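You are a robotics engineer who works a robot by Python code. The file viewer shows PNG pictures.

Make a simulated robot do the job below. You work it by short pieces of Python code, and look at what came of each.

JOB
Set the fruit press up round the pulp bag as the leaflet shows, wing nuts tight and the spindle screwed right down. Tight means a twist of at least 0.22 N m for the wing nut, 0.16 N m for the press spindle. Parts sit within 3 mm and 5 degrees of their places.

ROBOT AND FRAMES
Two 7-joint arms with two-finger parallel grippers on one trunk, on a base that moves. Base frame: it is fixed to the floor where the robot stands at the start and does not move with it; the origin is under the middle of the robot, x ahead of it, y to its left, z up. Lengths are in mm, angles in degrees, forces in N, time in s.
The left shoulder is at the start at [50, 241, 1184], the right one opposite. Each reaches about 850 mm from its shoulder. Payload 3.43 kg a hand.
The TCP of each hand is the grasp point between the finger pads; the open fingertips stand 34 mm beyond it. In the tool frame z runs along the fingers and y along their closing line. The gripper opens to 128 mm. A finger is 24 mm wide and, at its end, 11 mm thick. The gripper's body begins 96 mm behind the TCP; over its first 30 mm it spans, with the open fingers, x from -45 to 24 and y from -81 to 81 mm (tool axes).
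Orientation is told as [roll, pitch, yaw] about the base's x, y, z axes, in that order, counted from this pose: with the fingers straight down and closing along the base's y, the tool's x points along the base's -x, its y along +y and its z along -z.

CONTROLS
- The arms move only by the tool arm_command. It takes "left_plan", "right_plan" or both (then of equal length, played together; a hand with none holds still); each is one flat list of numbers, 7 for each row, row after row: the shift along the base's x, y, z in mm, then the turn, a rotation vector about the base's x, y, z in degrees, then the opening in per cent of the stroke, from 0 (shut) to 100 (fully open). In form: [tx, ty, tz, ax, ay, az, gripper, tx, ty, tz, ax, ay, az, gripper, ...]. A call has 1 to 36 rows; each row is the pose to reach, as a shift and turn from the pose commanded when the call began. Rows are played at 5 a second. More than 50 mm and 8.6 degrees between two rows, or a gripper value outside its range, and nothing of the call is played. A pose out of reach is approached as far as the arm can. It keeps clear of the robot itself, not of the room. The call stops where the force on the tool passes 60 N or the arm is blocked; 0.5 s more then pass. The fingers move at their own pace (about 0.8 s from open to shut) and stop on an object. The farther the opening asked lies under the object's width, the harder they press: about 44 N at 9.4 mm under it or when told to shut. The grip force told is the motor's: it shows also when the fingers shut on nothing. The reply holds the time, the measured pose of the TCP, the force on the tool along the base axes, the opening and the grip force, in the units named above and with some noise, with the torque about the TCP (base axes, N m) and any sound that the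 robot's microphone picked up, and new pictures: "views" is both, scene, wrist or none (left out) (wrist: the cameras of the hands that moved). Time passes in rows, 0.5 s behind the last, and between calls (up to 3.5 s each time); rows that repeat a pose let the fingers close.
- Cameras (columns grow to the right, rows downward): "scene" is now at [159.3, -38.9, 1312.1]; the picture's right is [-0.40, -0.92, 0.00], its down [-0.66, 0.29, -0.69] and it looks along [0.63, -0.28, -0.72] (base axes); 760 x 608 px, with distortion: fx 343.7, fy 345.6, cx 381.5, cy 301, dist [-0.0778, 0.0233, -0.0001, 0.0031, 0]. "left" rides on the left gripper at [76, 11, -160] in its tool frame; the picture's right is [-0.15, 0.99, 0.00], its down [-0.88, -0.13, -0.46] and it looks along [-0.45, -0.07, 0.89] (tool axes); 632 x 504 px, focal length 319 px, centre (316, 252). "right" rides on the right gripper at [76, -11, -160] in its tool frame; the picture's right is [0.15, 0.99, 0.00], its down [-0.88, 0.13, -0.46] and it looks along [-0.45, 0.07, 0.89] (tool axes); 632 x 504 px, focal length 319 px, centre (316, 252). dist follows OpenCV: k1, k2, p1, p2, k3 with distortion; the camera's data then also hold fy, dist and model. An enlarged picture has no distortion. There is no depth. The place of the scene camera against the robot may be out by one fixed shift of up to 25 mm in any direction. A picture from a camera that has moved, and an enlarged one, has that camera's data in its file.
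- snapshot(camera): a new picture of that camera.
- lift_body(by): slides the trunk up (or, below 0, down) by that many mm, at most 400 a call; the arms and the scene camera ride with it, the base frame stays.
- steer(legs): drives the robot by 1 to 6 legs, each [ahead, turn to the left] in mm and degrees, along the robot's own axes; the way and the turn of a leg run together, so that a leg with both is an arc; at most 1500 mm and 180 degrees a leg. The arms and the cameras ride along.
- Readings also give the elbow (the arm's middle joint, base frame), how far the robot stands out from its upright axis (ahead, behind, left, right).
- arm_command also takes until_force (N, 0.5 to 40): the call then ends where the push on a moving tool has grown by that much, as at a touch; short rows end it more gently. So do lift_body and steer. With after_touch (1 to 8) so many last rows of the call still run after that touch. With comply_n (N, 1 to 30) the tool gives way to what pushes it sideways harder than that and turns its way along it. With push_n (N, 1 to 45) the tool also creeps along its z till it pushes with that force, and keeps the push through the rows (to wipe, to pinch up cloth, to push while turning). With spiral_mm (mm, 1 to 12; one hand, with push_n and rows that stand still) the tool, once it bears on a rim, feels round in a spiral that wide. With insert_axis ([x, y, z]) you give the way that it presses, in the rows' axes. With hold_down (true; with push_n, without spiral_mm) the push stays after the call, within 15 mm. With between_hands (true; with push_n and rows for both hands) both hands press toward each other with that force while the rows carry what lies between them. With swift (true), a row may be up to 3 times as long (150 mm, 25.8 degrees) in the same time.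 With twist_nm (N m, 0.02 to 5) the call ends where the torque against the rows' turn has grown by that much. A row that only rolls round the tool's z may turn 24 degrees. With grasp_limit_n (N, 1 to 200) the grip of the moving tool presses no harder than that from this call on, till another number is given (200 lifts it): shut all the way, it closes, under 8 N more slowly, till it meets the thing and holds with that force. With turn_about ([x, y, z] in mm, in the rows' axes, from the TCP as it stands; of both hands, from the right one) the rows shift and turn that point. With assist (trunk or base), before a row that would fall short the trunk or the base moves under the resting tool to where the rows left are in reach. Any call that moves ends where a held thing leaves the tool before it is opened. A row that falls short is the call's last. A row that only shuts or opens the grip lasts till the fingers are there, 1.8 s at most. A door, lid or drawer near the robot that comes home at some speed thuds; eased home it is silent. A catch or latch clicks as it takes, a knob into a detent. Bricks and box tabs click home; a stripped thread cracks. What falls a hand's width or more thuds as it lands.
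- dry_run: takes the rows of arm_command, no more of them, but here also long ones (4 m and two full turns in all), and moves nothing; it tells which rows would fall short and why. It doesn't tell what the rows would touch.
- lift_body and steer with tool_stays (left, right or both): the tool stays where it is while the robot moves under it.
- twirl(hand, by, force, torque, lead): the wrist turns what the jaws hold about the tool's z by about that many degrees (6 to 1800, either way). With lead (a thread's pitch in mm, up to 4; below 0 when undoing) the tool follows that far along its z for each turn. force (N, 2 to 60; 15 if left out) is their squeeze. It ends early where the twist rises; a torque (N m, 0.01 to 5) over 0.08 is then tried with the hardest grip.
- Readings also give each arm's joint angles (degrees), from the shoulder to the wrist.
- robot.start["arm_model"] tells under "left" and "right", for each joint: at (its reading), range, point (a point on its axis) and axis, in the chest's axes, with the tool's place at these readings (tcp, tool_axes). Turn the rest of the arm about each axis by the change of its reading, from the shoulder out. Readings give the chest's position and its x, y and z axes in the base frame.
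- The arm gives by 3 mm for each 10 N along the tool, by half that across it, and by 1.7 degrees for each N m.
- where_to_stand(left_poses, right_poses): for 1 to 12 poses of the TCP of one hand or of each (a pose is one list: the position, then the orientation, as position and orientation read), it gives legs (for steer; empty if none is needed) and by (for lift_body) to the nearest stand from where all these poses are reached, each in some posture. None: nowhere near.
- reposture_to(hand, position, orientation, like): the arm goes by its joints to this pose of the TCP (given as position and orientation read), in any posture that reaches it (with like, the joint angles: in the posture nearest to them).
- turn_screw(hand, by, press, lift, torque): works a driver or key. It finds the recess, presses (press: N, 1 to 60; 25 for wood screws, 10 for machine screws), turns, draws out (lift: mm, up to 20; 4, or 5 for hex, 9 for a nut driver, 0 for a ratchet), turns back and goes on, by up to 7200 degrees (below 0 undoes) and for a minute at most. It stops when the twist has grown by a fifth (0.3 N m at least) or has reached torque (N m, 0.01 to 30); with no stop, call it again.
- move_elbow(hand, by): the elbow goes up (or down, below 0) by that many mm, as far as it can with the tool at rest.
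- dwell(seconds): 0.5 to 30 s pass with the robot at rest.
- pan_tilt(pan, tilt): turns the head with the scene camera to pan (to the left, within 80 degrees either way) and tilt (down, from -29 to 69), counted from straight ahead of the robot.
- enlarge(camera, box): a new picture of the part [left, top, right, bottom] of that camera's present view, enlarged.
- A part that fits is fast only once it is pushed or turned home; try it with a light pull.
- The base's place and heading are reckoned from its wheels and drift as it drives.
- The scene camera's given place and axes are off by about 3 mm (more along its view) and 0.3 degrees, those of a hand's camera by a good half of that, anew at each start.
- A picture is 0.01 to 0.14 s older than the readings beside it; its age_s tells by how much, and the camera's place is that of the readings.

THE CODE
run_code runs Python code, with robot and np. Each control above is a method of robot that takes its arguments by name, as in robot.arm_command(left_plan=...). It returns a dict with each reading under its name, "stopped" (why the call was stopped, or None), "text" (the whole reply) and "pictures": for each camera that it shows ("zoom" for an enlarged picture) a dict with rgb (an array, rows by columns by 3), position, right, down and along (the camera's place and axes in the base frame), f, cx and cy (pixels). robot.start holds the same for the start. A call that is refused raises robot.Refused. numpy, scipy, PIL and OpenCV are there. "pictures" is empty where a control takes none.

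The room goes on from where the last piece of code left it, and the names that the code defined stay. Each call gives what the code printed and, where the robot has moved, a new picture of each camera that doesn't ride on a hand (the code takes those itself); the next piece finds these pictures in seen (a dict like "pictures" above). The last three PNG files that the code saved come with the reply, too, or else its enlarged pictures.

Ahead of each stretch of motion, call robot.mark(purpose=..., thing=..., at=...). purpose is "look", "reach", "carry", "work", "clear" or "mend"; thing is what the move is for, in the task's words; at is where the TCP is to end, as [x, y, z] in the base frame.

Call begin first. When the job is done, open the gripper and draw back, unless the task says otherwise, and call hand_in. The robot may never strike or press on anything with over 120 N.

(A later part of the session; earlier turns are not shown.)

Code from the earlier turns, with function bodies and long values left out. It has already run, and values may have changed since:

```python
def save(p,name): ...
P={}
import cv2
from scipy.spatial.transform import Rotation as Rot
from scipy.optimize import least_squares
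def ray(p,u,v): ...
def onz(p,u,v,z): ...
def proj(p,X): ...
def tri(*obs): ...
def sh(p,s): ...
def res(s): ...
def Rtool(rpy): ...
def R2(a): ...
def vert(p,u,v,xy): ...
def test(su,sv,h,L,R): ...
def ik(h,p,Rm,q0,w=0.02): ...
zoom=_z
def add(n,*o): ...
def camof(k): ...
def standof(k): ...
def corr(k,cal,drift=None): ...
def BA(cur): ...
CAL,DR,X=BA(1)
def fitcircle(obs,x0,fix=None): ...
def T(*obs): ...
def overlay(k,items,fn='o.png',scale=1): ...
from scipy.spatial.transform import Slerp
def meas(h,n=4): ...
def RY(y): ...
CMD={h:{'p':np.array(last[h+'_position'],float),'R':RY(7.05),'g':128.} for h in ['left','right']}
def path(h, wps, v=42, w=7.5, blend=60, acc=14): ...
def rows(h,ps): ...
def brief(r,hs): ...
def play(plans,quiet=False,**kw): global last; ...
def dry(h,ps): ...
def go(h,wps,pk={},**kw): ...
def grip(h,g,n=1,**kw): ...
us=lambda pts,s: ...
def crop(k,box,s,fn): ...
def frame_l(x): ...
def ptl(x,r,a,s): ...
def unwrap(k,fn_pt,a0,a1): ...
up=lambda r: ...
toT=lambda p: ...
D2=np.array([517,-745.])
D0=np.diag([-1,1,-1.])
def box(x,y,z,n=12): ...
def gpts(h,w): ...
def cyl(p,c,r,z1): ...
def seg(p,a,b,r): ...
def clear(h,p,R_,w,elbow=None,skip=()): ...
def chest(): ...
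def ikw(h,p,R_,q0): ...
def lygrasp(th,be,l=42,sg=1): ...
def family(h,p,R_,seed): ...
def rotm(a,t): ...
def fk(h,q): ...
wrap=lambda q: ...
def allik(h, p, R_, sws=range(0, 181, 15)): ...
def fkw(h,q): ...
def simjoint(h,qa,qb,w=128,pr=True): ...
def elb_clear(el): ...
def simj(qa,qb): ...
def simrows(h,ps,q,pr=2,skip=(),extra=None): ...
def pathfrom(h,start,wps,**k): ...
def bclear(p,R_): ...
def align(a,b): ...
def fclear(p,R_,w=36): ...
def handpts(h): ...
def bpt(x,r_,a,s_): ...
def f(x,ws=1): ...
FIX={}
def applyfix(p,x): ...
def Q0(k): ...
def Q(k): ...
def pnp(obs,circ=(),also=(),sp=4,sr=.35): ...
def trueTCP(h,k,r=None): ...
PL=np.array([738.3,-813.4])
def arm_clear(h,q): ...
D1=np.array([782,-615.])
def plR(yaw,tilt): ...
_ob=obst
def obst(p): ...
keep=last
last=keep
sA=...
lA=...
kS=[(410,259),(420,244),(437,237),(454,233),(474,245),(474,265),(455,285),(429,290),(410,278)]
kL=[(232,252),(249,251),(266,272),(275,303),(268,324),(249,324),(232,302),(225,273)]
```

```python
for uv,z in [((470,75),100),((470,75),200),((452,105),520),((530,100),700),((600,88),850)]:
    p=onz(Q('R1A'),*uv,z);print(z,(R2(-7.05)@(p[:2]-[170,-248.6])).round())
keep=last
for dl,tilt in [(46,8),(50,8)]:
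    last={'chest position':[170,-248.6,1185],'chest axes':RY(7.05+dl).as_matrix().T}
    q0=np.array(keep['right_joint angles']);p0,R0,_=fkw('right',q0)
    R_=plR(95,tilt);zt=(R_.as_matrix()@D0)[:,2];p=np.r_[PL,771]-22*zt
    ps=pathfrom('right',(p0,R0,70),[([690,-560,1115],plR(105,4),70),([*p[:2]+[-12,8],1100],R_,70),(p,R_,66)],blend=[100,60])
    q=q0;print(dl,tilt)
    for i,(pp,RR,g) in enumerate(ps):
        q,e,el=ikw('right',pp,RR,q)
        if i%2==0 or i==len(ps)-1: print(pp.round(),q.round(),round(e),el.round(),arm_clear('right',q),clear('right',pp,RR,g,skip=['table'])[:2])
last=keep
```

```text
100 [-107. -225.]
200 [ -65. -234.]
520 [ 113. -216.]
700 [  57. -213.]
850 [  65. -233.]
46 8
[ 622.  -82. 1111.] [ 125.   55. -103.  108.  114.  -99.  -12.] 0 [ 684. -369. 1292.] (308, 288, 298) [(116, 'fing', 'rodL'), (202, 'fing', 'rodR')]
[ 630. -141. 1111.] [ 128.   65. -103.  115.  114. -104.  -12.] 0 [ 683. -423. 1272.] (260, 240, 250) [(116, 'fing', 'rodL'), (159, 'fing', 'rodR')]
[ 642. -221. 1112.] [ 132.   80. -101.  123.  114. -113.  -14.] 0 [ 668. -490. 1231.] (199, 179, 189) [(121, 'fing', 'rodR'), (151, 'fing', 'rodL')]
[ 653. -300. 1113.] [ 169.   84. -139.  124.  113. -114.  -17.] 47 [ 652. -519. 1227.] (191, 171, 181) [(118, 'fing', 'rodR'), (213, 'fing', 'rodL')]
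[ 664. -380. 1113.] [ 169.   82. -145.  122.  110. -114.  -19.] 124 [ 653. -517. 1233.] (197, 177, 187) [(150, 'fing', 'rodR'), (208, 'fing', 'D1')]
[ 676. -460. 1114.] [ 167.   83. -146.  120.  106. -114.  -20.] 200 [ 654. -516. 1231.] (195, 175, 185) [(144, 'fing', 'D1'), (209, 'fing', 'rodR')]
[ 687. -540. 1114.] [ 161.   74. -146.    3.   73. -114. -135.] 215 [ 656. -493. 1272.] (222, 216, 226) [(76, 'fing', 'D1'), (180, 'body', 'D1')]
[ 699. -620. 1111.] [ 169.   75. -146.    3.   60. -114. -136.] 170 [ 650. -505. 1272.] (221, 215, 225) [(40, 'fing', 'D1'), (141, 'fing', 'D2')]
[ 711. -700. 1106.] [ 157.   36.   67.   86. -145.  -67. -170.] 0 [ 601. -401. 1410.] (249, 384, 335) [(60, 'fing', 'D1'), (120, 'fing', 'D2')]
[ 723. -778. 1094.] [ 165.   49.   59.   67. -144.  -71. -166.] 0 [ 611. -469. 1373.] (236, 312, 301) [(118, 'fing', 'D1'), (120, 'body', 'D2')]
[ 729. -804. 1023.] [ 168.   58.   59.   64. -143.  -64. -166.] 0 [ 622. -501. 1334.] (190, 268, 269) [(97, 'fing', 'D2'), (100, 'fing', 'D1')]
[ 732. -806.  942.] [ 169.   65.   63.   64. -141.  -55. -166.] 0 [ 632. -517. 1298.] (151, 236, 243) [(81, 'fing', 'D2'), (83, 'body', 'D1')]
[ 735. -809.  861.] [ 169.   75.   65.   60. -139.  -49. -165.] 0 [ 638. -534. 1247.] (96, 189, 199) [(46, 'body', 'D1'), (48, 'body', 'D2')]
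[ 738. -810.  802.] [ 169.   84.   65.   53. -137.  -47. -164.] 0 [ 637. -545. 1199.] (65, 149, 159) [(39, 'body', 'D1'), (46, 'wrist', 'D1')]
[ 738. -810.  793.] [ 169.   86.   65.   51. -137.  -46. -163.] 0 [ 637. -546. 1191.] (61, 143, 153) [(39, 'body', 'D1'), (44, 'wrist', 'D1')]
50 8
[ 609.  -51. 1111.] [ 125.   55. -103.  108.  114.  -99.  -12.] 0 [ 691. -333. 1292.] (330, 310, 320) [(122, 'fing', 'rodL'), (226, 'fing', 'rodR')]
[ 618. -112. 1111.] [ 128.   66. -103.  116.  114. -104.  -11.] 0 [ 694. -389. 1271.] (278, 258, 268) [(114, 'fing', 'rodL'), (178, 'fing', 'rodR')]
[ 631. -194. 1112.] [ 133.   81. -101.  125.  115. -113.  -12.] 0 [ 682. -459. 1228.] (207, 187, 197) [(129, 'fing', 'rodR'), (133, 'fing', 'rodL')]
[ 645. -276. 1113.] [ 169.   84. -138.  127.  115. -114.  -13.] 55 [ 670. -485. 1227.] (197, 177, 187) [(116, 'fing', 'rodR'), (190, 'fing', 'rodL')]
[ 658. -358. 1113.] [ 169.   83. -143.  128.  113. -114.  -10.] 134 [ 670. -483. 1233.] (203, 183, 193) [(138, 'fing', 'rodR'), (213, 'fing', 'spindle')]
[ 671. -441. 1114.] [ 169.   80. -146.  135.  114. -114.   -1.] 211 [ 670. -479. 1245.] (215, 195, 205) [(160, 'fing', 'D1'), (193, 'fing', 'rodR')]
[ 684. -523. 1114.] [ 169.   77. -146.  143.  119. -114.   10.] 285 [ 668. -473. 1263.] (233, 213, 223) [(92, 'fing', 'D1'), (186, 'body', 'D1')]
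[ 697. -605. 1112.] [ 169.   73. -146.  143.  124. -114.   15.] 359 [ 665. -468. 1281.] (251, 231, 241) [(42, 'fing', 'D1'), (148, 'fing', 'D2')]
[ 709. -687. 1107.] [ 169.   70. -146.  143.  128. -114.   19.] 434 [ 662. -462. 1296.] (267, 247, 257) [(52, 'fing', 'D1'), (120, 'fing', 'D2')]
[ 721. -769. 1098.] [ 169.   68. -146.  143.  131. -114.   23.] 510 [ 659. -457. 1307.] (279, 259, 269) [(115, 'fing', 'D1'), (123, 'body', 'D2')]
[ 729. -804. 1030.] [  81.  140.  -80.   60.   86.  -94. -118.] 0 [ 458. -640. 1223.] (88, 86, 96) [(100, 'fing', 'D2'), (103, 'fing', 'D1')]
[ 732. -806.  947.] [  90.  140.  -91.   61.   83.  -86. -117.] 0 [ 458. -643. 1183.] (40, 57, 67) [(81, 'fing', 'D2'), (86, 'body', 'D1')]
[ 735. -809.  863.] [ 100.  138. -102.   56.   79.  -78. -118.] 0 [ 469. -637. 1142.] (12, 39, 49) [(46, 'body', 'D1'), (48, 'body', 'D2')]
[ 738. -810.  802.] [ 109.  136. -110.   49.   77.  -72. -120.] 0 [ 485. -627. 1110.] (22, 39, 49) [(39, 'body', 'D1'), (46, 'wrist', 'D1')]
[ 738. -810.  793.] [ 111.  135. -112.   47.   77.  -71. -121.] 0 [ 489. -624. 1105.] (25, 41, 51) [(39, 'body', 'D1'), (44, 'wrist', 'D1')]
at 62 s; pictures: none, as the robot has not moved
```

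```python
def ik3(h,p,R_,q0,j3):
    c,A=chest();pc=A.T@(p-c);Rc=A.T@R_.as_matrix()@D0
    def f(q):
        t,b,_=fk(h,q);return np.r_[t-pc,300*Rot.from_matrix(b@Rc.T).as_rotvec(),q[2]-j3]
    r=least_squares(f,q0,method='lm');return r.x,np.linalg.norm(r.fun)
keep=last;out=[]
for dl in [0,8,15]:
  for dz in [0,44]:
    last={'chest position':[170,-248.6,1185+dz],'chest axes':RY(7.05+dl).as_matrix().T};best=[]
    for yaw in [70,85,100,115,135]:
      for tilt in [0,4,8,12,16]:
        R_=plR(yaw,tilt);zt=(R_.as_matrix()@D0)[:,2];p=np.r_[PL,772]-22*zt
        q,e=ik3('right',p,R_,np.array([89,46+dl,-140,40,122,-58,-86.]),-142)
        if e<1 and q[3]>12:
            a_=arm_clear('right',q);c_=clear('right',p,R_,64,skip=['table'])[0];best.append((min(min(a_),c_[0]),yaw,tilt,a_,c_,list(q.round())))
    print(dl,dz);[print('   ',b[:5],np.array(b[5])) for b in sorted(best,key=lambda b:-b[0])[:3]]
last=keep
```

```text
0 0
    (15, 70, 16, (22, 18, 28), (15, 'wrist', 'D1')) [  84.   42. -142.   29.  123.  -64.  -80.]
    (13, 70, 12, (13, 13, 23), (29, 'wrist', 'D1')) [  84.   44. -142.   28.  128.  -64.  -84.]
    (6, 70, 8, (6, 9, 19), (43, 'wrist', 'D1')) [  83.   45. -142.   25.  134.  -64.  -89.]
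0 44
    (17, 85, 12, (17, 26, 36), (29, 'wrist', 'D1')) [  78.   43. -142.   27.  131.  -56.  -98.]
    (15, 85, 8, (15, 23, 33), (43, 'wrist', 'D1')) [  75.   41. -142.   18.  140.  -60. -107.]
    (15, 85, 16, (22, 30, 40), (15, 'wrist', 'D1')) [  80.   43. -142.   32.  122.  -54.  -91.]
8 0
    (14, 70, 16, (16, 14, 24), (15, 'wrist', 'D1')) [  91.   59. -142.   44.  114.  -61.  -73.]
    (9, 70, 12, (9, 11, 21), (29, 'wrist', 'D1')) [  91.   60. -142.   43.  119.  -60.  -78.]
    (3, 85, 16, (3, 14, 24), (15, 'wrist', 'D1')) [  95.   64. -142.   53.  106.  -56.  -82.]
8 44
    (29, 70, 12, (29, 30, 40), (29, 'wrist', 'D1')) [  80.   55. -142.   33.  129.  -56.  -83.]
    (21, 70, 8, (21, 26, 36), (43, 'wrist', 'D1')) [  79.   56. -142.   31.  136.  -57.  -89.]
    (21, 85, 12, (21, 33, 43), (29, 'wrist', 'D1')) [  84.   59. -142.   42.  122.  -51.  -92.]
15 0
    (14, 70, 16, (15, 14, 24), (15, 'wrist', 'D1')) [  95.   72. -142.   52.  107.  -60.  -71.]
    (8, 70, 12, (8, 12, 22), (29, 'wrist', 'D1')) [  95.   74. -142.   50.  112.  -59.  -76.]
    (3, 70, 8, (3, 9, 19), (43, 'wrist', 'D1')) [  95.   75. -142.   48.  117.  -59.  -81.]
15 44
    (29, 70, 8, (29, 35, 45), (43, 'wrist', 'D1')) [  81.   69. -142.   40.  131.  -53.  -87.]
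    (29, 70, 12, (35, 38, 48), (29, 'wrist', 'D1')) [  82.   68. -142.   42.  124.  -53.  -81.]
    (26, 85, 12, (26, 39, 49), (29, 'wrist', 'D1')) [  86.   72. -142.   49.  117.  -49.  -90.]
at 62 s; pictures: none, as the robot has not moved
```

```python
keep=last
last={'chest position':[170,-248.6,1185],'chest axes':RY(7.05+48).as_matrix().T}
q0=np.array(keep['right_joint angles']);p0,R0,_=fkw('right',q0)
Rp=plR(95,7);zt=(Rp.as_matrix()@D0)[:,2];pp_=np.r_[PL,771]-22*zt;hov=np.r_[pp_[:2]+[-15,15],1050]
def show(q,g=66):
    p,R_,el=fkw('right',q);print('   ',p.round(),q.round(),el.round(),arm_clear('right',q),clear('right',p,R_,g,skip=['table'])[:2])
for sw,qq,el,m in allik('right',hov,Rp,[40,55]):
    if qq[4]>0 and qq[1]>90:
        print('swivel',sw)
        for s_ in np.linspace(0,1,7): show(q0*(1-s_)+qq*s_)
        q=qq
        for i,(p,R_,g) in enumerate(pathfrom('right',(hov,Rp,66),[(pp_,Rp,66)])):
            q,e,el=ikw('right',p,R_,q)
            if i%3==2: show(q)
        show(q)
print('rows')
q=q0
for i,(p,R_,g) in enumerate(pathfrom('right',(p0,R0,70),[([720,-330,1050],Rot.from_euler('y',-10,degrees=True)*plR(110,4),70),([660,-640,1050],plR(100,6),70),(hov,Rp,66)],blend=150)):
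    q,e,el=ikw('right',p,R_,q)
    if i%2==0: print(round(e),end='');show(q)
last=keep
```

```text
swivel 40
    [ 614.  -57. 1111.] [ 124.   53. -103.  106.  114.  -99.  -12.] [ 687. -343. 1294.] (326, 306, 316) [(119, 'fing', 'rodL'), (223, 'fing', 'rodR')]
    [ 674.  -91. 1043.] [ 111.   67. -102.   97.  117.  -95.  -32.] [ 699. -395. 1232.] (245, 225, 235) [(56, 'fing', 'rodL'), (177, 'fing', 'rodR')]
    [ 734. -167.  968.] [  98.   80. -102.   87.  121.  -92.  -52.] [ 686. -458. 1192.] (180, 160, 170) [(79, 'fing', 'rodL'), (123, 'cam', 'leaf')]
    [ 780. -293.  904.] [  85.   93. -101.   77.  124.  -88.  -71.] [ 652. -522. 1181.] (134, 135, 145) [(20, 'body', 'leaf'), (23, 'cam', 'leaf')]
    [ 800. -463.  879.] [  73.  107. -101.   68.  128.  -84.  -91.] [ 606. -574. 1202.] (53, 131, 141) [(0, 'body', 'leaf'), (2, 'fing', 'leaf')]
    [ 786. -654.  924.] [  60.  120. -100.   58.  131.  -81. -111.] [ 556. -604. 1252.] (90, 124, 134) [(-49, 'fing', 'D1'), (-10, 'body', 'D1')]
    [ 743. -821. 1056.] [  47.  133. -100.   48.  135.  -77. -131.] [ 509. -603. 1318.] (169, 176, 186) [(125, 'body', 'D2'), (130, 'fing', 'D1')]
    [ 727. -800.  982.] [  50.  136. -106.   64.  132.  -64. -124.] [ 490. -612. 1315.] (130, 170, 180) [(81, 'fing', 'D2'), (86, 'fing', 'D1')]
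    [ 734. -807.  861.] [  66.  126. -124.   57.  131.  -54. -124.] [ 519. -625. 1243.] (67, 101, 111) [(46, 'body', 'D1'), (47, 'body', 'D2')]
    [ 738. -811.  793.] [  84.  121. -141.   47.  131.  -51. -126.] [ 536. -623. 1186.] (49, 63, 73) [(42, 'body', 'D1'), (47, 'wrist', 'D1')]
    [ 738. -811.  793.] [  84.  121. -141.   47.  131.  -51. -126.] [ 536. -623. 1186.] (49, 63, 73) [(42, 'body', 'D1'), (47, 'wrist', 'D1')]
swivel 55
    [ 614.  -57. 1111.] [ 124.   53. -103.  106.  114.  -99.  -12.] [ 687. -343. 1294.] (326, 306, 316) [(119, 'fing', 'rodL'), (223, 'fing', 'rodR')]
    [ 678.  -93. 1053.] [ 113.   68. -101.   99.  115.  -95.  -30.] [ 698. -403. 1233.] (241, 221, 231) [(64, 'fing', 'rodL'), (179, 'fing', 'rodR')]
    [ 740. -170.  987.] [101.  83. -99.  92. 116. -92. -48.] [ 680. -472. 1193.] (175, 155, 165) [(86, 'fing', 'rodL'), (139, 'fing', 'rodR')]
    [ 786. -293.  931.] [ 90.  97. -97.  85. 117. -89. -66.] [ 639. -539. 1183.] (141, 138, 148) [(43, 'body', 'leaf'), (50, 'cam', 'leaf')]
    [ 801. -455.  907.] [ 78. 112. -96.  78. 118. -85. -84.] [ 583. -593. 1203.] (79, 108, 118) [(9, 'body', 'leaf'), (11, 'fing', 'leaf')]
    [ 780. -635.  942.] [  67.  127.  -94.   70.  118.  -82. -102.] [ 521. -622. 1251.] (97, 109, 119) [(-47, 'fing', 'D1'), (-1, 'body', 'D1')]
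    [ 723. -796. 1050.] [  55.  141.  -92.   63.  119.  -78. -120.] [ 460. -620. 1316.] (156, 171, 181) [(102, 'body', 'D2'), (105, 'fing', 'D2')]
    [ 727. -800.  982.] [  61.  138. -100.   64.  117.  -71. -119.] [ 468. -630. 1286.] (112, 139, 149) [(81, 'fing', 'D2'), (86, 'fing', 'D1')]
    [ 734. -807.  861.] [  77.  130. -118.   57.  114.  -60. -119.] [ 496. -638. 1219.] (46, 75, 85) [(46, 'body', 'D1'), (47, 'body', 'D2')]
    [ 738. -811.  793.] [  92.  125. -132.   47.  113.  -57. -122.] [ 515. -632. 1166.] (31, 44, 54) [(42, 'body', 'D1'), (47, 'wrist', 'D1')]
    [ 738. -811.  793.] [  92.  125. -132.   47.  113.  -57. -122.] [ 515. -632. 1166.] (31, 44, 54) [(42, 'body', 'D1'), (47, 'wrist', 'D1')]
rows
0    [ 618.  -66. 1109.] [ 124.   55. -103.  108.  113.  -99.  -12.] [ 688. -351. 1291.] (318, 298, 308) [(116, 'fing', 'rodL'), (214, 'fing', 'rodR')]
0    [ 639. -122. 1096.] [ 127.   66. -104.  116.  110. -103.  -12.] [ 690. -405. 1268.] (266, 246, 256) [(103, 'fing', 'rodL'), (163, 'fing', 'rodR')]
0    [ 669. -198. 1079.] [ 129.   81. -104.  124.  103. -109.  -16.] [ 676. -475. 1223.] (197, 177, 187) [(109, 'fing', 'rodR'), (126, 'fing', 'rodL')]
0    [ 692. -277. 1065.] [ 105.   98.  -78.  130.   96. -114.  -25.] [ 637. -542. 1183.] (159, 139, 149) [(88, 'fing', 'rodR'), (183, 'body', 'rodR')]
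0    [ 701. -359. 1055.] [ 103.  115.  -76.  133.   92. -114.  -38.] [ 570. -602. 1164.] (98, 78, 88) [(114, 'fing', 'rodR'), (156, 'fing', 'spindle')]
0    [ 697. -442. 1050.] [ 101.  130.  -73.  129.   92. -114.  -54.] [ 499. -637. 1155.] (55, 35, 45) [(114, 'fing', 'D1'), (146, 'fing', 'spindle')]
0    [ 683. -525. 1050.] [  99.  141.  -70.  123.   90. -114.  -69.] [ 436. -652. 1156.] (68, 48, 58) [(55, 'fing', 'D1'), (134, 'body', 'D1')]
7    [ 681. -606. 1051.] [  96.  146.  -70.  111.   87. -114.  -84.] [ 410. -655. 1166.] (80, 67, 77) [(26, 'fing', 'D1'), (108, 'body', 'D1')]
5    [ 687. -691. 1050.] [  97.  146.  -70.   95.   79. -114.  -99.] [ 411. -655. 1162.] (66, 66, 76) [(40, 'fing', 'D1'), (78, 'fing', 'D2')]
0    [ 711. -765. 1050.] [  93.  141.  -70.   75.   75. -108. -111.] [ 438. -654. 1181.] (63, 58, 68) [(84, 'fing', 'D1'), (91, 'fing', 'D2')]
0    [ 723. -796. 1050.] [  90.  137.  -69.   63.   73. -106. -117.] [ 460. -650. 1191.] (66, 57, 67) [(102, 'body', 'D2'), (105, 'fing', 'D2')]
at 62 s; pictures: none, as the robot has not moved
```

```python
keep=last
tg={'beam':([664,-521,780],75),'wA':([582,-431,786],75),'wB':([570,-468,786],75),'nA':([536,-421,788],85),'nB':([510,-479,788],75),'sp':([606,-458,880],75),'rodL':([632,-96,985],75)}
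for dl,dz in [(-10,0),(0,0),(0,44),(10,44)]:
    last={'chest position':[170,-248.6,1185+dz],'chest axes':RY(7.05+dl).as_matrix().T};print(dl,dz)
    for n,(p,y) in tg.items():
        s_=''
        for j3 in [-142,-120]:
            q,e=ik3('right',np.array(p,float),RY(y),np.array([110,30,-130,100,100,-65,-20.]),j3);s_+=f'  {q.round()} {arm_clear("right",q)}'
        print('  ',n,s_)
for dl,dz in [(0,20),(0,30),(10,35),(10,44)]:
    last={'chest position':[170,-248.6,1185+dz],'chest axes':RY(7.05+dl).as_matrix().T}
    for yaw,tilt in [(60,14),(70,14),(78,15)]:
        R_=plR(yaw,tilt);zt=(R_.as_matrix()@D0)[:,2];p=np.r_[PL,773]-22*zt
        q,e=ik3('right',p,R_,np.array([89,46+dl,-140,40,122,-58,-86.]),-145);print(dl,dz,yaw,tilt,round(e),q.round(),arm_clear('right',q),clear('right',p,R_,64,skip=['table'])[:2])
last=keep
```

```text
-10 0
   beam   [ 100.   28. -142.   82.  111.  -46.  -37.] (44, 76, 86)  [  88.   37. -120.   82.   94.  -59.  -34.] (39, 27, 37)
   wA   [ 104.   22. -142.  103.   96.  -42.   -7.] (126, 110, 120)  [  89.   34. -120.  103.   82.  -61.   -7.] (52, 32, 42)
   wB   [ 104.   30. -142.  106.   91.  -44.   -8.] (96, 87, 97)  [  89.   41. -120.  106.   80.  -61.  -10.] (44, 27, 37)
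   nA   [ 105.   23. -142.  112.   86.  -43.   -4.] (127, 110, 120)  [  88.   36. -120.  112.   76.  -62.   -8.] (47, 27, 37)
   nB   [ 104.   38. -142.  119.   77.  -47.    3.] (79, 75, 85)  [  87.   49. -120.  119.   71.  -63.   -3.] (49, 38, 48)
   sp   [ 118.   28. -142.  104.  111.  -50.  -21.] (153, 154, 164)  [ 103.   39. -120.  104.   95.  -67.  -16.] (90, 77, 87)
   rodL   [ 119.  -35. -142.   43.  161.  -73.  -25.] (410, 390, 326)  [ 110.  -28. -120.   43.  132.  -79.  -16.] (371, 351, 316)
0 0
   beam   [ 102.   46. -142.   93.   99.  -47.  -29.] (44, 58, 68)  [  89.   54. -120.   93.   87.  -59.  -28.] (23, 10, 20)
   wA   [ 104.   39. -142.  112.   84.  -46.    2.] (102, 84, 94)  [  88.   49. -120.  112.   76.  -62.   -1.] (33, 13, 23)
   wB   [ 104.   48. -142.  115.   80.  -49.   -1.] (70, 59, 69)  [  88.   57. -120.  115.   74.  -62.   -5.] (25, 8, 18)
   nA   [ 104.   40. -142.  121.   75.  -48.    4.] (99, 80, 90)  [  87.   51. -120.  121.   70.  -64.   -2.] (27, 7, 17)
   nB   [ 102.   57. -142.  127.   68.  -53.    7.] (51, 44, 54)  [  84.   65. -120.  127.   65.  -65.    1.] (32, 20, 30)
   sp   [ 120.   46. -142.  114.   98.  -56.  -12.] (123, 118, 128)  [ 104.   55. -120.  114.   89.  -70.  -11.] (68, 53, 63)
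   rodL   [ 125.  -22. -142.   61.  158.  -64.  -19.] (417, 397, 306)  [ 113.  -13. -120.   61.  128.  -73.   -6.] (362, 342, 296)
0 44
   beam   [  96.   43. -142.   88.   99.  -42.  -29.] (44, 79, 89)  [  83.   51. -120.   88.   86.  -54.  -28.] (42, 31, 41)
   wA   [  97.   37. -142.  107.   80.  -43.    4.] (119, 102, 112)  [  82.   47. -120.  107.   72.  -58.   -1.] (52, 32, 42)
   wB   [  97.   45. -142.  110.   76.  -44.    1.] (87, 79, 89)  [  81.   54. -120.  110.   70.  -58.   -4.] (41, 26, 36)
   nA   [  96.   38. -142.  116.   70.  -45.    6.] (114, 96, 106)  [  80.   48. -120.  116.   65.  -60.   -2.] (44, 24, 34)
   nB   [  95.   53. -142.  122.   62.  -49.   10.] (65, 61, 71)  [  77.   61. -120.  122.   60.  -60.    3.] (40, 30, 40)
   sp   [ 112.   45. -142.  112.   93.  -52.  -10.] (138, 136, 146)  [  97.   54. -120.  112.   84.  -66.  -10.] (85, 73, 83)
   rodL   [ 119.  -22. -142.   62.  153.  -60.  -16.] (427, 407, 320)  [ 108.  -13. -120.   62.  123.  -71.   -4.] (370, 350, 307)
10 44
   beam   [  97.   61. -142.   97.   88.  -44.  -23.] (44, 67, 77)  [  81.   67. -120.   97.   81.  -53.  -24.] (40, 30, 40)
   wA   [  96.   54. -142.  115.   69.  -47.   10.] (103, 85, 95)  [  79.   62. -120.  115.   66.  -58.    4.] (50, 30, 40)
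   wB   [  96.   63. -142.  118.   66.  -48.    5.] (71, 61, 71)  [  78.   69. -120.  118.   64.  -57.   -0.] (38, 24, 34)
   nA   [  94.   55. -142.  123.   60.  -50.   11.] (97, 78, 88)  [  76.   63. -120.  123.   58.  -60.    3.] (42, 22, 32)
   nB   [  92.   71. -142.  128.   54.  -52.   12.] (51, 45, 55)  [  73.   76. -120.  128.   53.  -58.    6.] (36, 27, 37)
   sp   [ 114.   66. -142.  121.   83.  -59.   -6.] (106, 99, 109)  [  96.   72. -120.  121.   79.  -68.   -7.] (72, 59, 69)
   rodL   [ 123.   -9. -142.   76.  147.  -55.   -8.] (436, 416, 308)  [ 110.    2. -120.   76.  118.  -68.    6.] (371, 351, 298)
0 20 60 14 5 [  73.   36. -145.    8.  139.  -70.  -81.] (43, 41, 51) [(21, 'body', 'D1'), (25, 'wrist', 'D1')]
0 20 70 14 0 [  79.   40. -145.   22.  133.  -63.  -85.] (28, 26, 36) [(22, 'wrist', 'D1'), (29, 'body', 'D1')]
0 20 78 15 0 [  84.   43. -145.   32.  126.  -59.  -87.] (20, 24, 34) [(18, 'wrist', 'D1'), (28, 'body', 'D1')]
0 30 60 14 7 [  72.   35. -145.    8.  140.  -69.  -81.] (43, 41, 51) [(21, 'body', 'D1'), (25, 'wrist', 'D1')]
0 30 70 14 0 [  75.   38. -145.   16.  136.  -64.  -87.] (35, 33, 43) [(22, 'wrist', 'D1'), (29, 'body', 'D1')]
0 30 78 15 0 [  81.   42. -145.   29.  128.  -58.  -88.] (24, 27, 37) [(18, 'wrist', 'D1'), (28, 'body', 'D1')]
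10 35 60 14 0 [  81.   56. -145.   32.  131.  -60.  -74.] (39, 33, 43) [(21, 'body', 'D1'), (25, 'wrist', 'D1')]
10 35 70 14 0 [  85.   59. -145.   40.  124.  -55.  -79.] (33, 33, 43) [(22, 'wrist', 'D1'), (29, 'body', 'D1')]
10 35 78 15 0 [  87.   61. -145.   45.  118.  -53.  -81.] (29, 35, 45) [(18, 'wrist', 'D1'), (28, 'body', 'D1')]
10 44 60 14 0 [  78.   54. -145.   29.  134.  -60.  -75.] (43, 37, 47) [(21, 'body', 'D1'), (25, 'wrist', 'D1')]
10 44 70 14 0 [  82.   58. -145.   38.  127.  -55.  -80.] (37, 38, 48) [(22, 'wrist', 'D1'), (29, 'body', 'D1')]
10 44 78 15 0 [  85.   60. -145.   43.  120.  -52.  -82.] (33, 39, 49) [(18, 'wrist', 'D1'), (28, 'body', 'D1')]
at 62 s; pictures: none, as the robot has not moved
```

```python
Rp=plR(79,15);zt=(Rp.as_matrix()@D0)[:,2];pp_=np.r_[PL,773]-22*zt;print(pp_)
robot.mark(purpose='reach',thing='press plate',at=[float(x) for x in pp_])
z0=last['chest position'][2];r=robot.lift_body(by=40);last=r;brief(r,['right','left'])
for h in CMD: CMD[h]['p']=CMD[h]['p']+[0,0,40]
hov=np.r_[pp_[:2]+[-12,4],1075]
ps=path('right',[([655,-680,1140],plR(76,8),66),(hov,Rp,66)],blend=100)
q=np.array(r['right_joint angles'])
for i,(p,R_,g) in enumerate(ps):
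    q,e,el=ikw('right',p,R_,q)
    if i%2==0: print(round(e),end='');show(q)
print(dry('right',ps))
for j3 in [q[2],-110,-125,-140]:
    qq,e=ik3('right',hov,Rp,q,j3);print(j3);show(qq)
    for i,(p,R_,g) in enumerate(pathfrom('right',(hov,Rp,66),[(pp_,Rp,66)])):
        qq,e,el=ikw('right',p,R_,qq)
        if i%3==2: show(qq)
```

```text
[ 739.39 -807.81  794.25]
right p [609.6, -450.8, 1148.2] o [0.4, 0.3, 71.8] F [0.2, 0.5, -1.1] M [0.0, -0.01, 0.0] w 70.0 gf 0.1 
   q [124.2, 53.2, -103.0, 106.4, 113.8, -98.8, -12.1] elb [444.6, -695.0, 1334.4]
left p [651.7, 79.7, 1092.4] o [-40.1, 0.0, 0.2] F [0.0, -0.1, -0.7] M [-0.01, -0.02, 0.02] w 98.6 gf 0.0 
   q [99.1, 54.5, -95.8, 70.9, -46.0, 86.5, -170.8] elb [353.1, 260.7, 1252.9]
   t: 62.6 | robot x, y, heading: [170.3, -248.7, 7.4] | chest position: [170.6, -248.9, 1223.2] | stopped: None
0    [ 612. -459. 1150.] [ 124.   54. -103.  106.  113.  -99.  -14.] [ 443. -700. 1331.] (184, 164, 174) [(179, 'fing', 'D1'), (205, 'fing', 'rodR')]
0    [ 623. -519. 1147.] [ 125.   60. -105.  103.  109. -104.  -23.] [ 424. -722. 1317.] (174, 154, 164) [(138, 'fing', 'D1'), (212, 'fing', 'D2')]
0    [ 640. -600. 1143.] [ 125.   66. -107.   97.  102. -108.  -38.] [ 403. -741. 1301.] (165, 147, 157) [(102, 'fing', 'D1'), (139, 'fing', 'D2')]
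0    [ 662. -678. 1131.] [ 124.   68. -110.   86.   95. -108.  -54.] [ 397. -747. 1292.] (156, 142, 152) [(90, 'fing', 'D2'), (96, 'fing', 'D1')]
0    [ 695. -749. 1104.] [ 120.   66. -113.   72.   89. -103.  -68.] [ 411. -740. 1288.] (144, 132, 142) [(100, 'fing', 'D2'), (117, 'body', 'D2')]
0    [ 723. -796. 1079.] [ 114.   61. -115.   57.   87.  -97.  -79.] [ 435. -724. 1284.] (133, 119, 129) [(121, 'fing', 'D2'), (124, 'body', 'D2')]
every row is in reach
-114.80298448791422
    [ 727. -804. 1075.] [ 113.   60. -115.   55.   87.  -96.  -81.] [ 440. -720. 1283.] (131, 117, 127) [(124, 'fing', 'D2'), (127, 'body', 'D2')]
    [ 730. -805. 1010.] [ 106.   61. -116.   56.   88.  -88.  -79.] [ 443. -723. 1261.] (98, 95, 105) [(95, 'fing', 'D2'), (112, 'fing', 'D1')]
    [ 735. -806.  897.] [  91.   57. -116.   49.   92.  -74.  -78.] [ 463. -708. 1216.] (34, 50, 60) [(52, 'body', 'D1'), (71, 'body', 'D2')]
    [ 739. -808.  803.] [  75.   47. -113.   31.   99.  -64.  -85.] [ 489. -669. 1156.] (5, 11, 21) [(21, 'wrist', 'D1'), (28, 'body', 'D1')]
-110
    [ 727. -804. 1075.] [ 111.   61. -110.   55.   84.  -97.  -81.] [ 440. -722. 1277.] (125, 111, 121) [(124, 'fing', 'D2'), (127, 'body', 'D2')]
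    [ 730. -805. 1010.] [ 104.   62. -111.   56.   86.  -89.  -79.] [ 442. -724. 1255.] (93, 90, 100) [(95, 'fing', 'D2'), (112, 'fing', 'D1')]
    [ 735. -806.  897.] [  89.   58. -112.   49.   90.  -75.  -78.] [ 461. -710. 1211.] (31, 45, 55) [(52, 'body', 'D1'), (71, 'body', 'D2')]
    [ 739. -808.  803.] [  73.   47. -109.   31.   96.  -65.  -84.] [ 487. -670. 1153.] (3, 9, 19) [(21, 'wrist', 'D1'), (28, 'body', 'D1')]
-125
    [ 727. -804. 1075.] [ 118.   59. -125.   55.   93.  -93.  -81.] [ 440. -717. 1296.] (142, 130, 140) [(124, 'fing', 'D2'), (127, 'body', 'D2')]
    [ 730. -805. 1010.] [ 111.   60. -126.   56.   94.  -85.  -79.] [ 444. -719. 1274.] (106, 107, 117) [(95, 'fing', 'D2'), (112, 'fing', 'D1')]
    [ 735. -806.  897.] [  95.   56. -125.   49.   98.  -71.  -78.] [ 467. -704. 1227.] (42, 59, 69) [(52, 'body', 'D1'), (71, 'body', 'D2')]
    [ 739. -808.  803.] [  77.   46. -121.   31.  106.  -62.  -85.] [ 493. -666. 1162.] (10, 16, 26) [(21, 'wrist', 'D1'), (28, 'body', 'D1')]
-140
    [ 727. -804. 1075.] [ 125.   55. -140.   55.  102.  -88.  -81.] [ 441. -708. 1317.] (157, 151, 161) [(124, 'fing', 'D2'), (127, 'body', 'D2')]
    [ 730. -805. 1010.] [ 118.   56. -140.   56.  103.  -80.  -79.] [ 448. -710. 1294.] (119, 126, 136) [(95, 'fing', 'D2'), (112, 'fing', 'D1')]
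    [ 735. -806.  897.] [ 100.   53. -138.   49.  107.  -67.  -79.] [ 474. -696. 1242.] (53, 73, 83) [(52, 'body', 'D1'), (71, 'body', 'D2')]
    [ 739. -808.  803.] [  80.   45. -133.   31.  115.  -60.  -86.] [ 498. -661. 1169.] (17, 23, 33) [(21, 'wrist', 'D1'), (28, 'body', 'D1')]
at 63 s; pictures: scene
```

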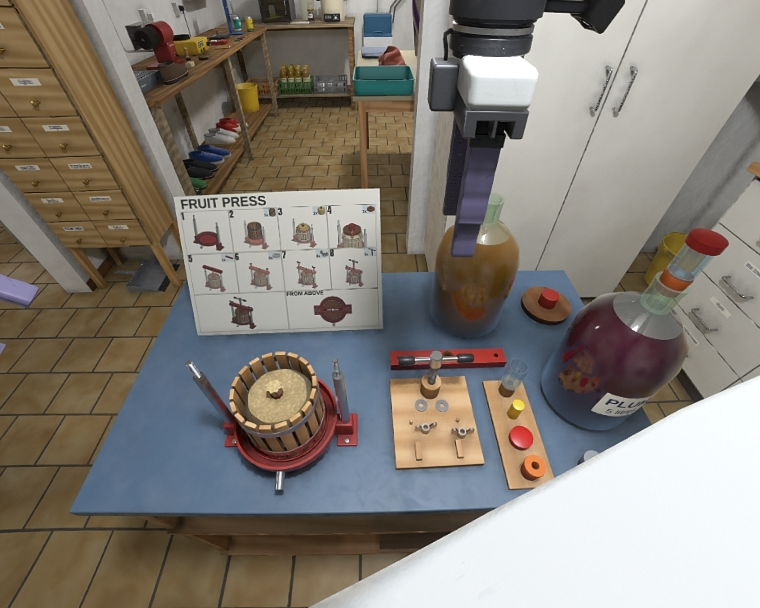

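```python
r=go('right',[([655,-680,1140],plR(76,8),66),(hov,Rp,66),(np.r_[pp_[:2]+[-2,0],915],Rp,66)],pk=dict(blend=[100,50],v=38))
show(np.array(r['right_joint angles']))
r=robot.move_elbow(hand='right',by=45);last=r;brief(r,['right']);show(np.array(r['right_joint angles']))
P['R1B']=robot.snapshot(camera='right')['pictures']['right'];overlay('R1B',[[*PL,755,57],[*PL,783.5,20]],'a.png',1.5)
zoom('left',[0,0,260,260],'b')
```

```text
right p [737.8, -811.5, 913.3] o [0.4, 15.1, 78.6] F [0.2, -0.7, 0.0] M [-0.01, 0.02, 0.0] w 67.2 gf 0.1 
   q [91.6, 56.6, -115.1, 47.1, 91.7, -76.1, -79.6] elb [467.3, -704.3, 1219.0]
   t: 66.4 | right joints allow a turn about the tool's z of: [250.0, -90.0] | robot x, y, heading: [170.3, -248.7, 7.4] | chest position: [170.4, -249.0, 1223.3] | stopped: None
    [ 737. -812.  913.] [  92.   57. -115.   47.   92.  -76.  -80.] [ 465. -706. 1220.] (42, 53, 63) [(65, 'body', 'D1'), (83, 'body', 'D2')]
right p [737.8, -812.3, 914.3] o [0.2, 15.2, 78.6] F [-0.6, -0.1, -0.7] M [0.02, 0.0, -0.03] w 67.2 gf 0.0 
   q [102.5, 51.6, -142.9, 47.4, 111.1, -67.7, -81.2] elb [478.0, -690.2, 1252.5]
   t: 67.5 | robot x, y, heading: [170.3, -248.7, 7.4] | chest position: [170.5, -248.8, 1223.5] | stopped: None
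    [ 738. -811.  913.] [ 102.   52. -143.   47.  111.  -68.  -81.] [ 478. -691. 1252.] (66, 83, 93) [(65, 'body', 'D1'), (83, 'body', 'D2')]
at 68 s; pictures: scene, a.png, b.png
```

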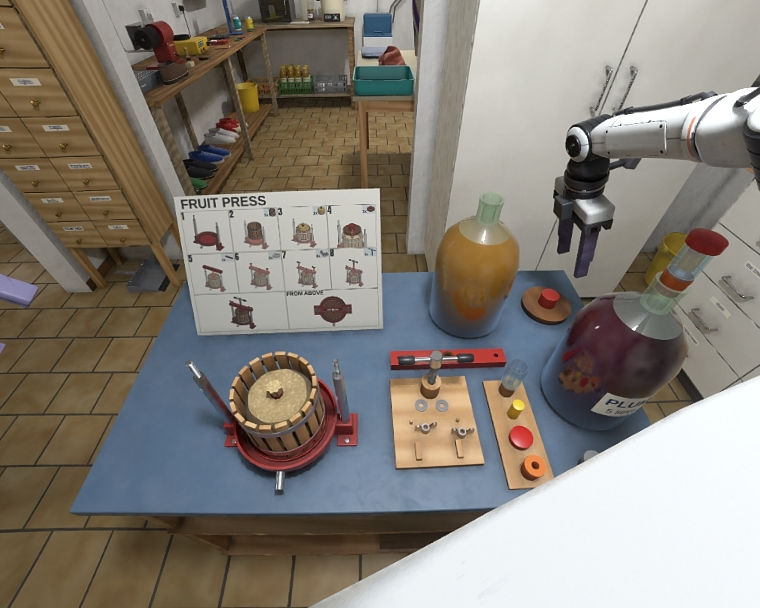

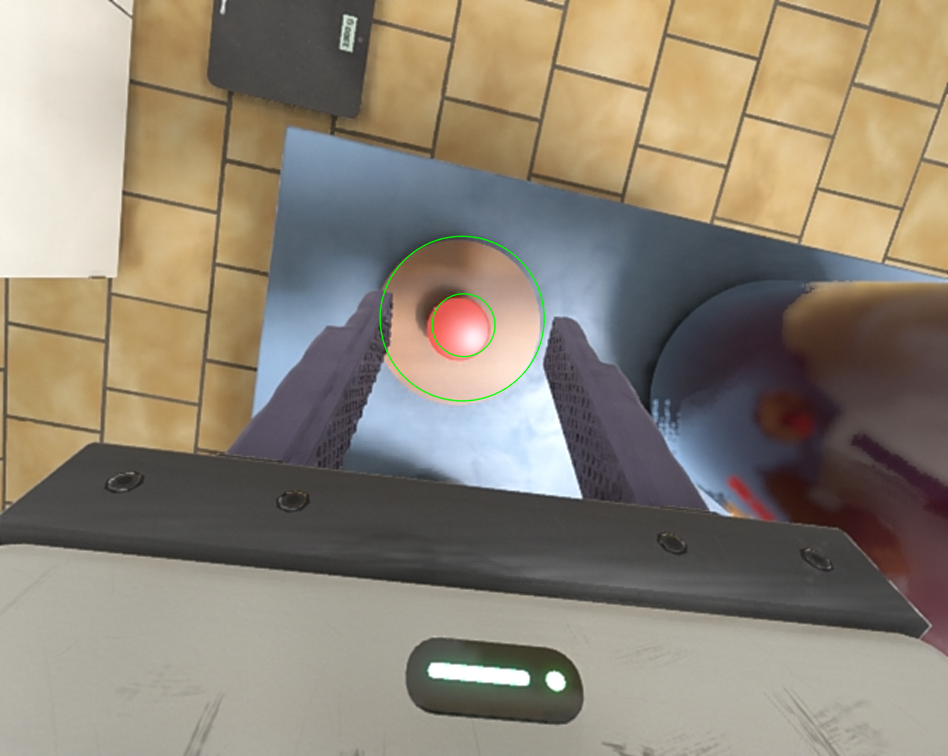

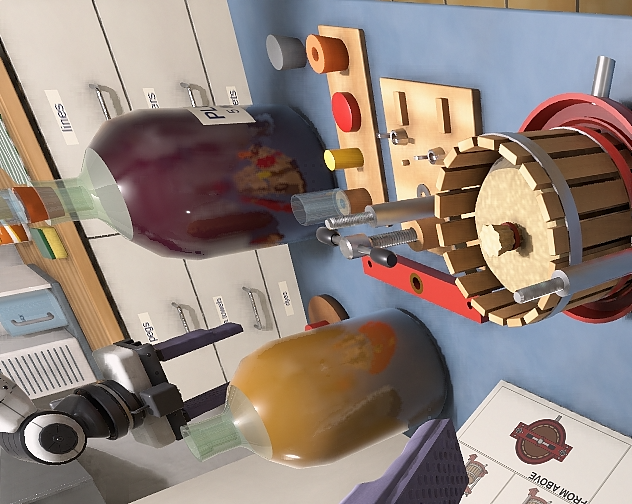

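```python
zoom('right',[230,140,390,285],'R1C')
def blob(k,mask,seed):
    n,lab=cv2.connectedComponents(mask.astype(np.uint8));m=(lab==lab[seed[1],seed[0]]).astype(np.uint8)
    return max(cv2.findContours(m,cv2.RETR_EXTERNAL,cv2.CHAIN_APPROX_NONE)[0],key=len)[:,0,:].astype(float)
plr=onz(Q('R1B'),(459+.5)/1.5-.5,(328.5+.5)/1.5-.5,783.5);print(plr)
bias=np.array(last['right_position'])-CMD['right']['p'];print(bias)
pcmd=np.r_[plr[:2],773]-22*zt-bias*[1,.8,1]
ps=path('right',[(pcmd,Rp,62)]);q=np.array(last['right_joint angles'])
for p,R_,g in ps:
    q,e,el=ikw('right',p+bias,R_,q);show(q)
r=go('right',[(pcmd+[0,0,35],Rp,62)],pk=dict(v=20),views='wrist');show(np.array(r['right_joint angles']))
P['R1D']=r['pictures']['right'];overlay('R1D',[[*plr[:2],755,57],[*plr[:2],783.5,20]],'a.png',1.5)
zoom('left',[0,60,200,240],'b');zoom('scene',[420,90,760,360],'c')
```

```text
[ 741.11 -811.44  783.5 ]
[ 0.41 -4.49 -0.7 ]
    [ 738. -812.  906.] [ 101.   52. -143.   47.  111.  -67.  -82.] [ 478. -691. 1248.] (62, 80, 90) [(61, 'body', 'D1'), (78, 'body', 'D2')]
    [ 739. -811.  886.] [  98.   51. -142.   45.  113.  -65.  -82.] [ 483. -686. 1236.] (51, 69, 79) [(50, 'body', 'D1'), (70, 'body', 'D2')]
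    [ 740. -810.  854.] [  92.   48. -140.   41.  115.  -62.  -83.] [ 491. -677. 1214.] (36, 50, 60) [(40, 'body', 'D1'), (51, 'wrist', 'D1')]
    [ 741. -808.  822.] [  85.   46. -138.   34.  118.  -60.  -86.] [ 498. -665. 1187.] (24, 34, 44) [(30, 'wrist', 'D1'), (31, 'body', 'D1')]
    [ 742. -807.  802.] [  80.   43. -136.   28.  120.  -60.  -88.] [ 502. -654. 1166.] (23, 27, 37) [(20, 'wrist', 'D1'), (26, 'body', 'D1')]
    [ 742. -807.  794.] [  77.   42. -135.   25.  121.  -60.  -89.] [ 504. -648. 1156.] (24, 26, 36) [(17, 'wrist', 'D1'), (26, 'body', 'D1')]
right p [740.6, -804.5, 828.3] o [0.2, 15.2, 79.0] F [-0.7, 0.4, 0.2] M [-0.02, 0.0, 0.03] w 61.4 gf 0.0 
   q [81.4, 49.1, -121.4, 37.2, 101.7, -64.7, -81.7] elb [488.7, -678.6, 1183.8]
   t: 69.3 | right joints allow a turn about the tool's z of: [250.0, -90.0] | robot x, y, heading: [170.3, -248.7, 7.4] | chest position: [170.4, -249.4, 1223.4] | stopped: None
    [ 741. -804.  827.] [  81.   49. -121.   37.  102.  -65.  -82.] [ 487. -678. 1181.] (13, 23, 33) [(27, 'body', 'D1'), (30, 'wrist', 'D1')]
at 69 s; pictures: scene, a.png, b.png, c.png
```

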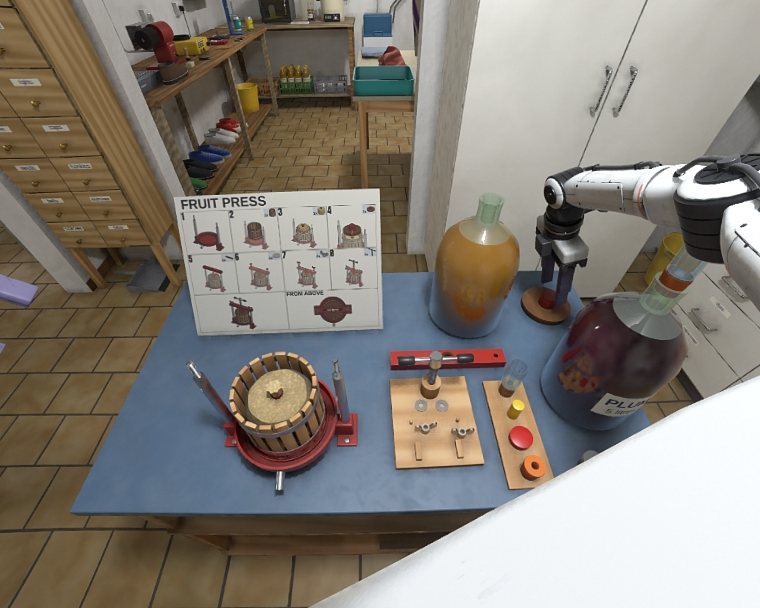

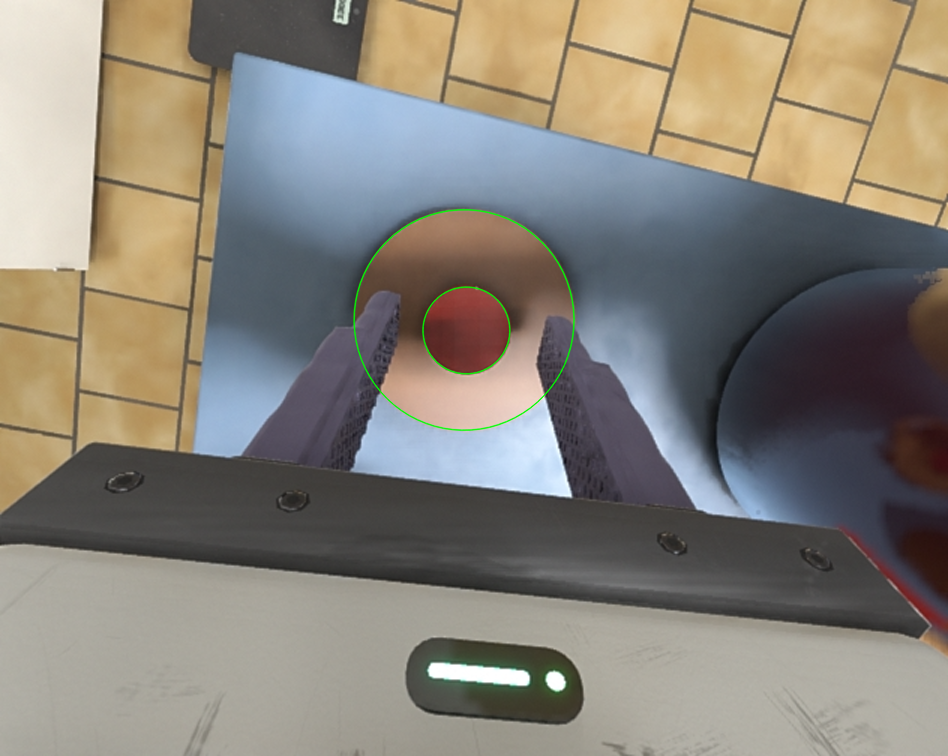

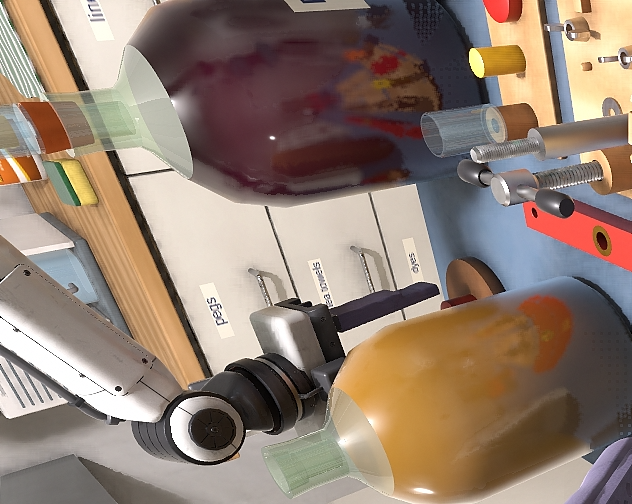

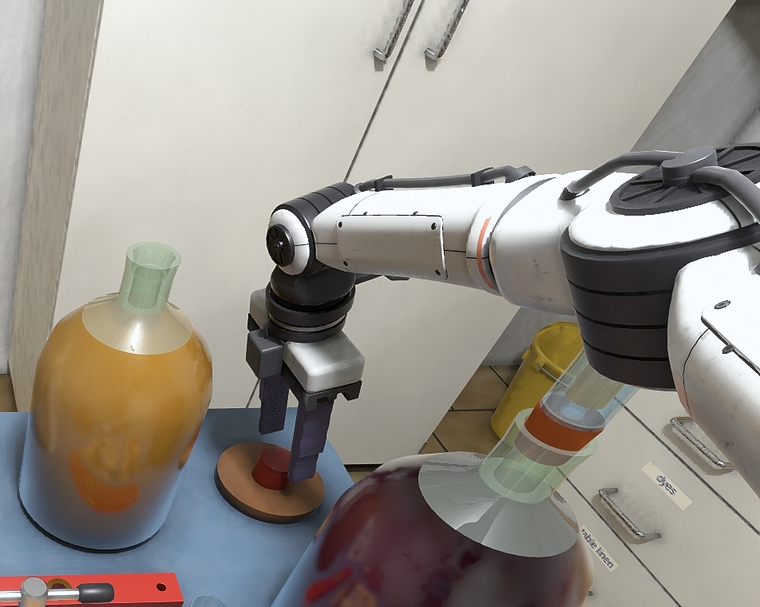

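```python
q0=np.array(last['right_joint angles']);p0=np.array(last['right_position'])
for yaw,tilt in [(79,15),(75,14),(72,14),(72,12),(70,14)]:
    R1_=plR(yaw,tilt);z1=(R1_.as_matrix()@D0)[:,2];p1=np.r_[plr[:2],774]-22*z1;print(yaw,tilt)
    for s_ in [.33,.66,1]:
        R_=Slerp([0,1],Rot.concatenate([Rp,R1_]))(s_);qq,e=ik3('right',p0*(1-s_)+p1*s_,R_,q0,-121+14*s_);print(round(e),end='');show(qq)
    print(dry('right',path('right',[(p1,R1_,62)],v=10)))
```

```text
79 15
0    [ 741. -805.  817.] [  78.   48. -116.   34.  100.  -65.  -83.] [ 488. -674. 1169.] (8, 16, 26) [(25, 'wrist', 'D1'), (27, 'body', 'D1')]
0    [ 742. -805.  806.] [  75.   47. -112.   31.   98.  -65.  -84.] [ 490. -668. 1156.] (7, 12, 22) [(20, 'wrist', 'D1'), (25, 'body', 'D1')]
0    [ 742. -806.  795.] [  71.   45. -107.   26.   96.  -65.  -86.] [ 492. -660. 1143.] (11, 12, 22) [(16, 'wrist', 'D1'), (25, 'body', 'D1')]
every row is in reach
75 14
0    [ 741. -805.  817.] [  78.   48. -116.   33.  101.  -65.  -83.] [ 489. -672. 1168.] (9, 16, 26) [(26, 'wrist', 'D1'), (28, 'body', 'D1')]
0    [ 742. -806.  807.] [  74.   46. -112.   28.  100.  -66.  -84.] [ 493. -663. 1153.] (10, 14, 24) [(22, 'wrist', 'D1'), (27, 'body', 'D1')]
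0    [ 743. -806.  795.] [  70.   42. -107.   20.   99.  -66.  -87.] [ 499. -647. 1137.] (21, 20, 30) [(20, 'wrist', 'D1'), (28, 'body', 'D1')]
every row is in reach
72 14
0    [ 741. -805.  817.] [  78.   47. -116.   32.  101.  -66.  -82.] [ 491. -670. 1166.] (10, 16, 26) [(26, 'wrist', 'D1'), (28, 'body', 'D1')]
0    [ 742. -806.  807.] [  74.   45. -112.   25.  100.  -67.  -84.] [ 496. -658. 1151.] (14, 16, 26) [(22, 'wrist', 'D1'), (26, 'body', 'D1')]
0    [ 743. -806.  795.] [  69.   38. -107.   12.  101.  -68.  -88.] [ 506. -630. 1128.] (36, 34, 44) [(20, 'wrist', 'D1'), (27, 'body', 'D1')]
every row is in reach
72 12
0    [ 741. -805.  817.] [  77.   48. -116.   32.  102.  -66.  -83.] [ 490. -671. 1167.] (9, 16, 26) [(28, 'wrist', 'D1'), (30, 'body', 'D1')]
0    [ 742. -806.  807.] [  74.   45. -112.   25.  102.  -66.  -85.] [ 495. -659. 1150.] (12, 15, 25) [(27, 'wrist', 'D1'), (30, 'body', 'D1')]
0    [ 742. -807.  796.] [  69.   37. -107.    8.  105.  -68.  -92.] [ 508. -624. 1123.] (39, 39, 49) [(27, 'wrist', 'D1'), (33, 'body', 'D1')]
every row is in reach
70 14
0    [ 741. -805.  817.] [  77.   47. -116.   31.  101.  -66.  -82.] [ 491. -669. 1166.] (11, 17, 27) [(26, 'wrist', 'D1'), (28, 'body', 'D1')]
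0    [ 742. -806.  807.] [  73.   44. -112.   24.  101.  -67.  -83.] [ 498. -654. 1149.] (17, 18, 28) [(22, 'wrist', 'D1'), (26, 'body', 'D1')]
1    [ 742. -806.  796.] [  69.   36. -107.    8.  103.  -69.  -89.] [ 510. -620. 1122.] (42, 43, 53) [(20, 'wrist', 'D1'), (26, 'body', 'D1')]
right hand would fall short: row 4 (row 4: the arm is stretched; short by 4.0 mm and 1.0 degrees; the last pose is in reach with the trunk moved by -50.0 mm; with assist the robot looks for a place from which the rows are in reach)
at 69 s; pictures: scene
```

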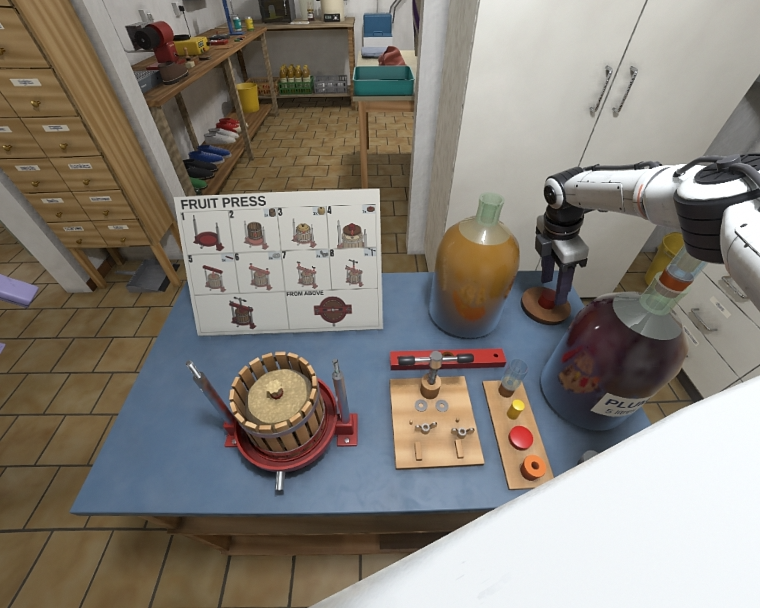

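```python
Rp=plR(73,14);zt=(Rp.as_matrix()@D0)[:,2];bias=np.array([-0.6,-2.0,-0.8]);p1=np.r_[plr[:2],774]-22*zt
ps=path('right',[(p1-bias+[0,0,24],plR(65,14),60),(p1-bias,Rp,58)],v=9,w=5,blend=0);q=q0
for p,R_,g in ps:
    q,e=ik3('right',p+bias,R_,q0,-110);show(q)
print(dry('right',ps))
r=play({'right':ps},until_force=5,views='wrist');show(np.array(r['right_joint angles']))
P['R1D']=r['pictures']['right'];overlay('R1D',[[*plr[:2],755,57],[*plr[:2],783.5,20],np.array(r['right_position'])+22*zt+[0,0,9.5]],'a.png',1.5)
zoom('scene',[420,90,760,360],'c')
```

```text
[ 742. -805.  826.] [  77.   48. -110.   32.   96.  -69.  -80.] [ 489. -673. 1166.] (9, 15, 25) [(29, 'body', 'D1'), (31, 'wrist', 'D1')]
    [ 742. -806.  823.] [  75.   45. -110.   26.   98.  -70.  -79.] [ 496. -660. 1158.] (16, 18, 28) [(28, 'body', 'D1'), (31, 'wrist', 'D1')]
    [ 743. -806.  820.] [  73.   41. -110.   16.  102.  -71.  -80.] [ 506. -640. 1146.] (30, 28, 38) [(26, 'body', 'D1'), (31, 'wrist', 'D1')]
    [ 743. -806.  812.] [  72.   40. -110.   16.  103.  -70.  -83.] [ 505. -638. 1141.] (30, 28, 38) [(25, 'body', 'D1'), (27, 'wrist', 'D1')]
    [ 743. -806.  804.] [  71.   40. -110.   16.  103.  -68.  -85.] [ 504. -638. 1137.] (30, 28, 38) [(23, 'wrist', 'D1'), (26, 'body', 'D1')]
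    [ 743. -806.  795.] [  70.   40. -110.   16.  103.  -67.  -88.] [ 503. -637. 1133.] (30, 28, 38) [(20, 'wrist', 'D1'), (27, 'body', 'D1')]
every row is in reach
right p [741.5, -805.3, 794.3] o [0.4, 14.1, 72.8] F [-0.3, -0.3, -1.0] M [0.01, 0.01, -0.01] w 58.2 gf 0.0 
   q [69.5, 37.2, -114.5, 10.1, 109.0, -67.5, -90.3] elb [509.4, -624.4, 1127.1]
   t: 71.2 | right joints allow a turn about the tool's z of: [260.0, -80.0] | robot x, y, heading: [170.3, -248.7, 7.4] | chest position: [170.5, -249.4, 1223.0] | stopped: None
    [ 742. -806.  794.] [  70.   37. -114.   10.  109.  -68.  -90.] [ 508. -625. 1125.] (40, 38, 48) [(19, 'wrist', 'D1'), (27, 'body', 'D1')]
at 71 s; pictures: scene, a.png, c.png
```

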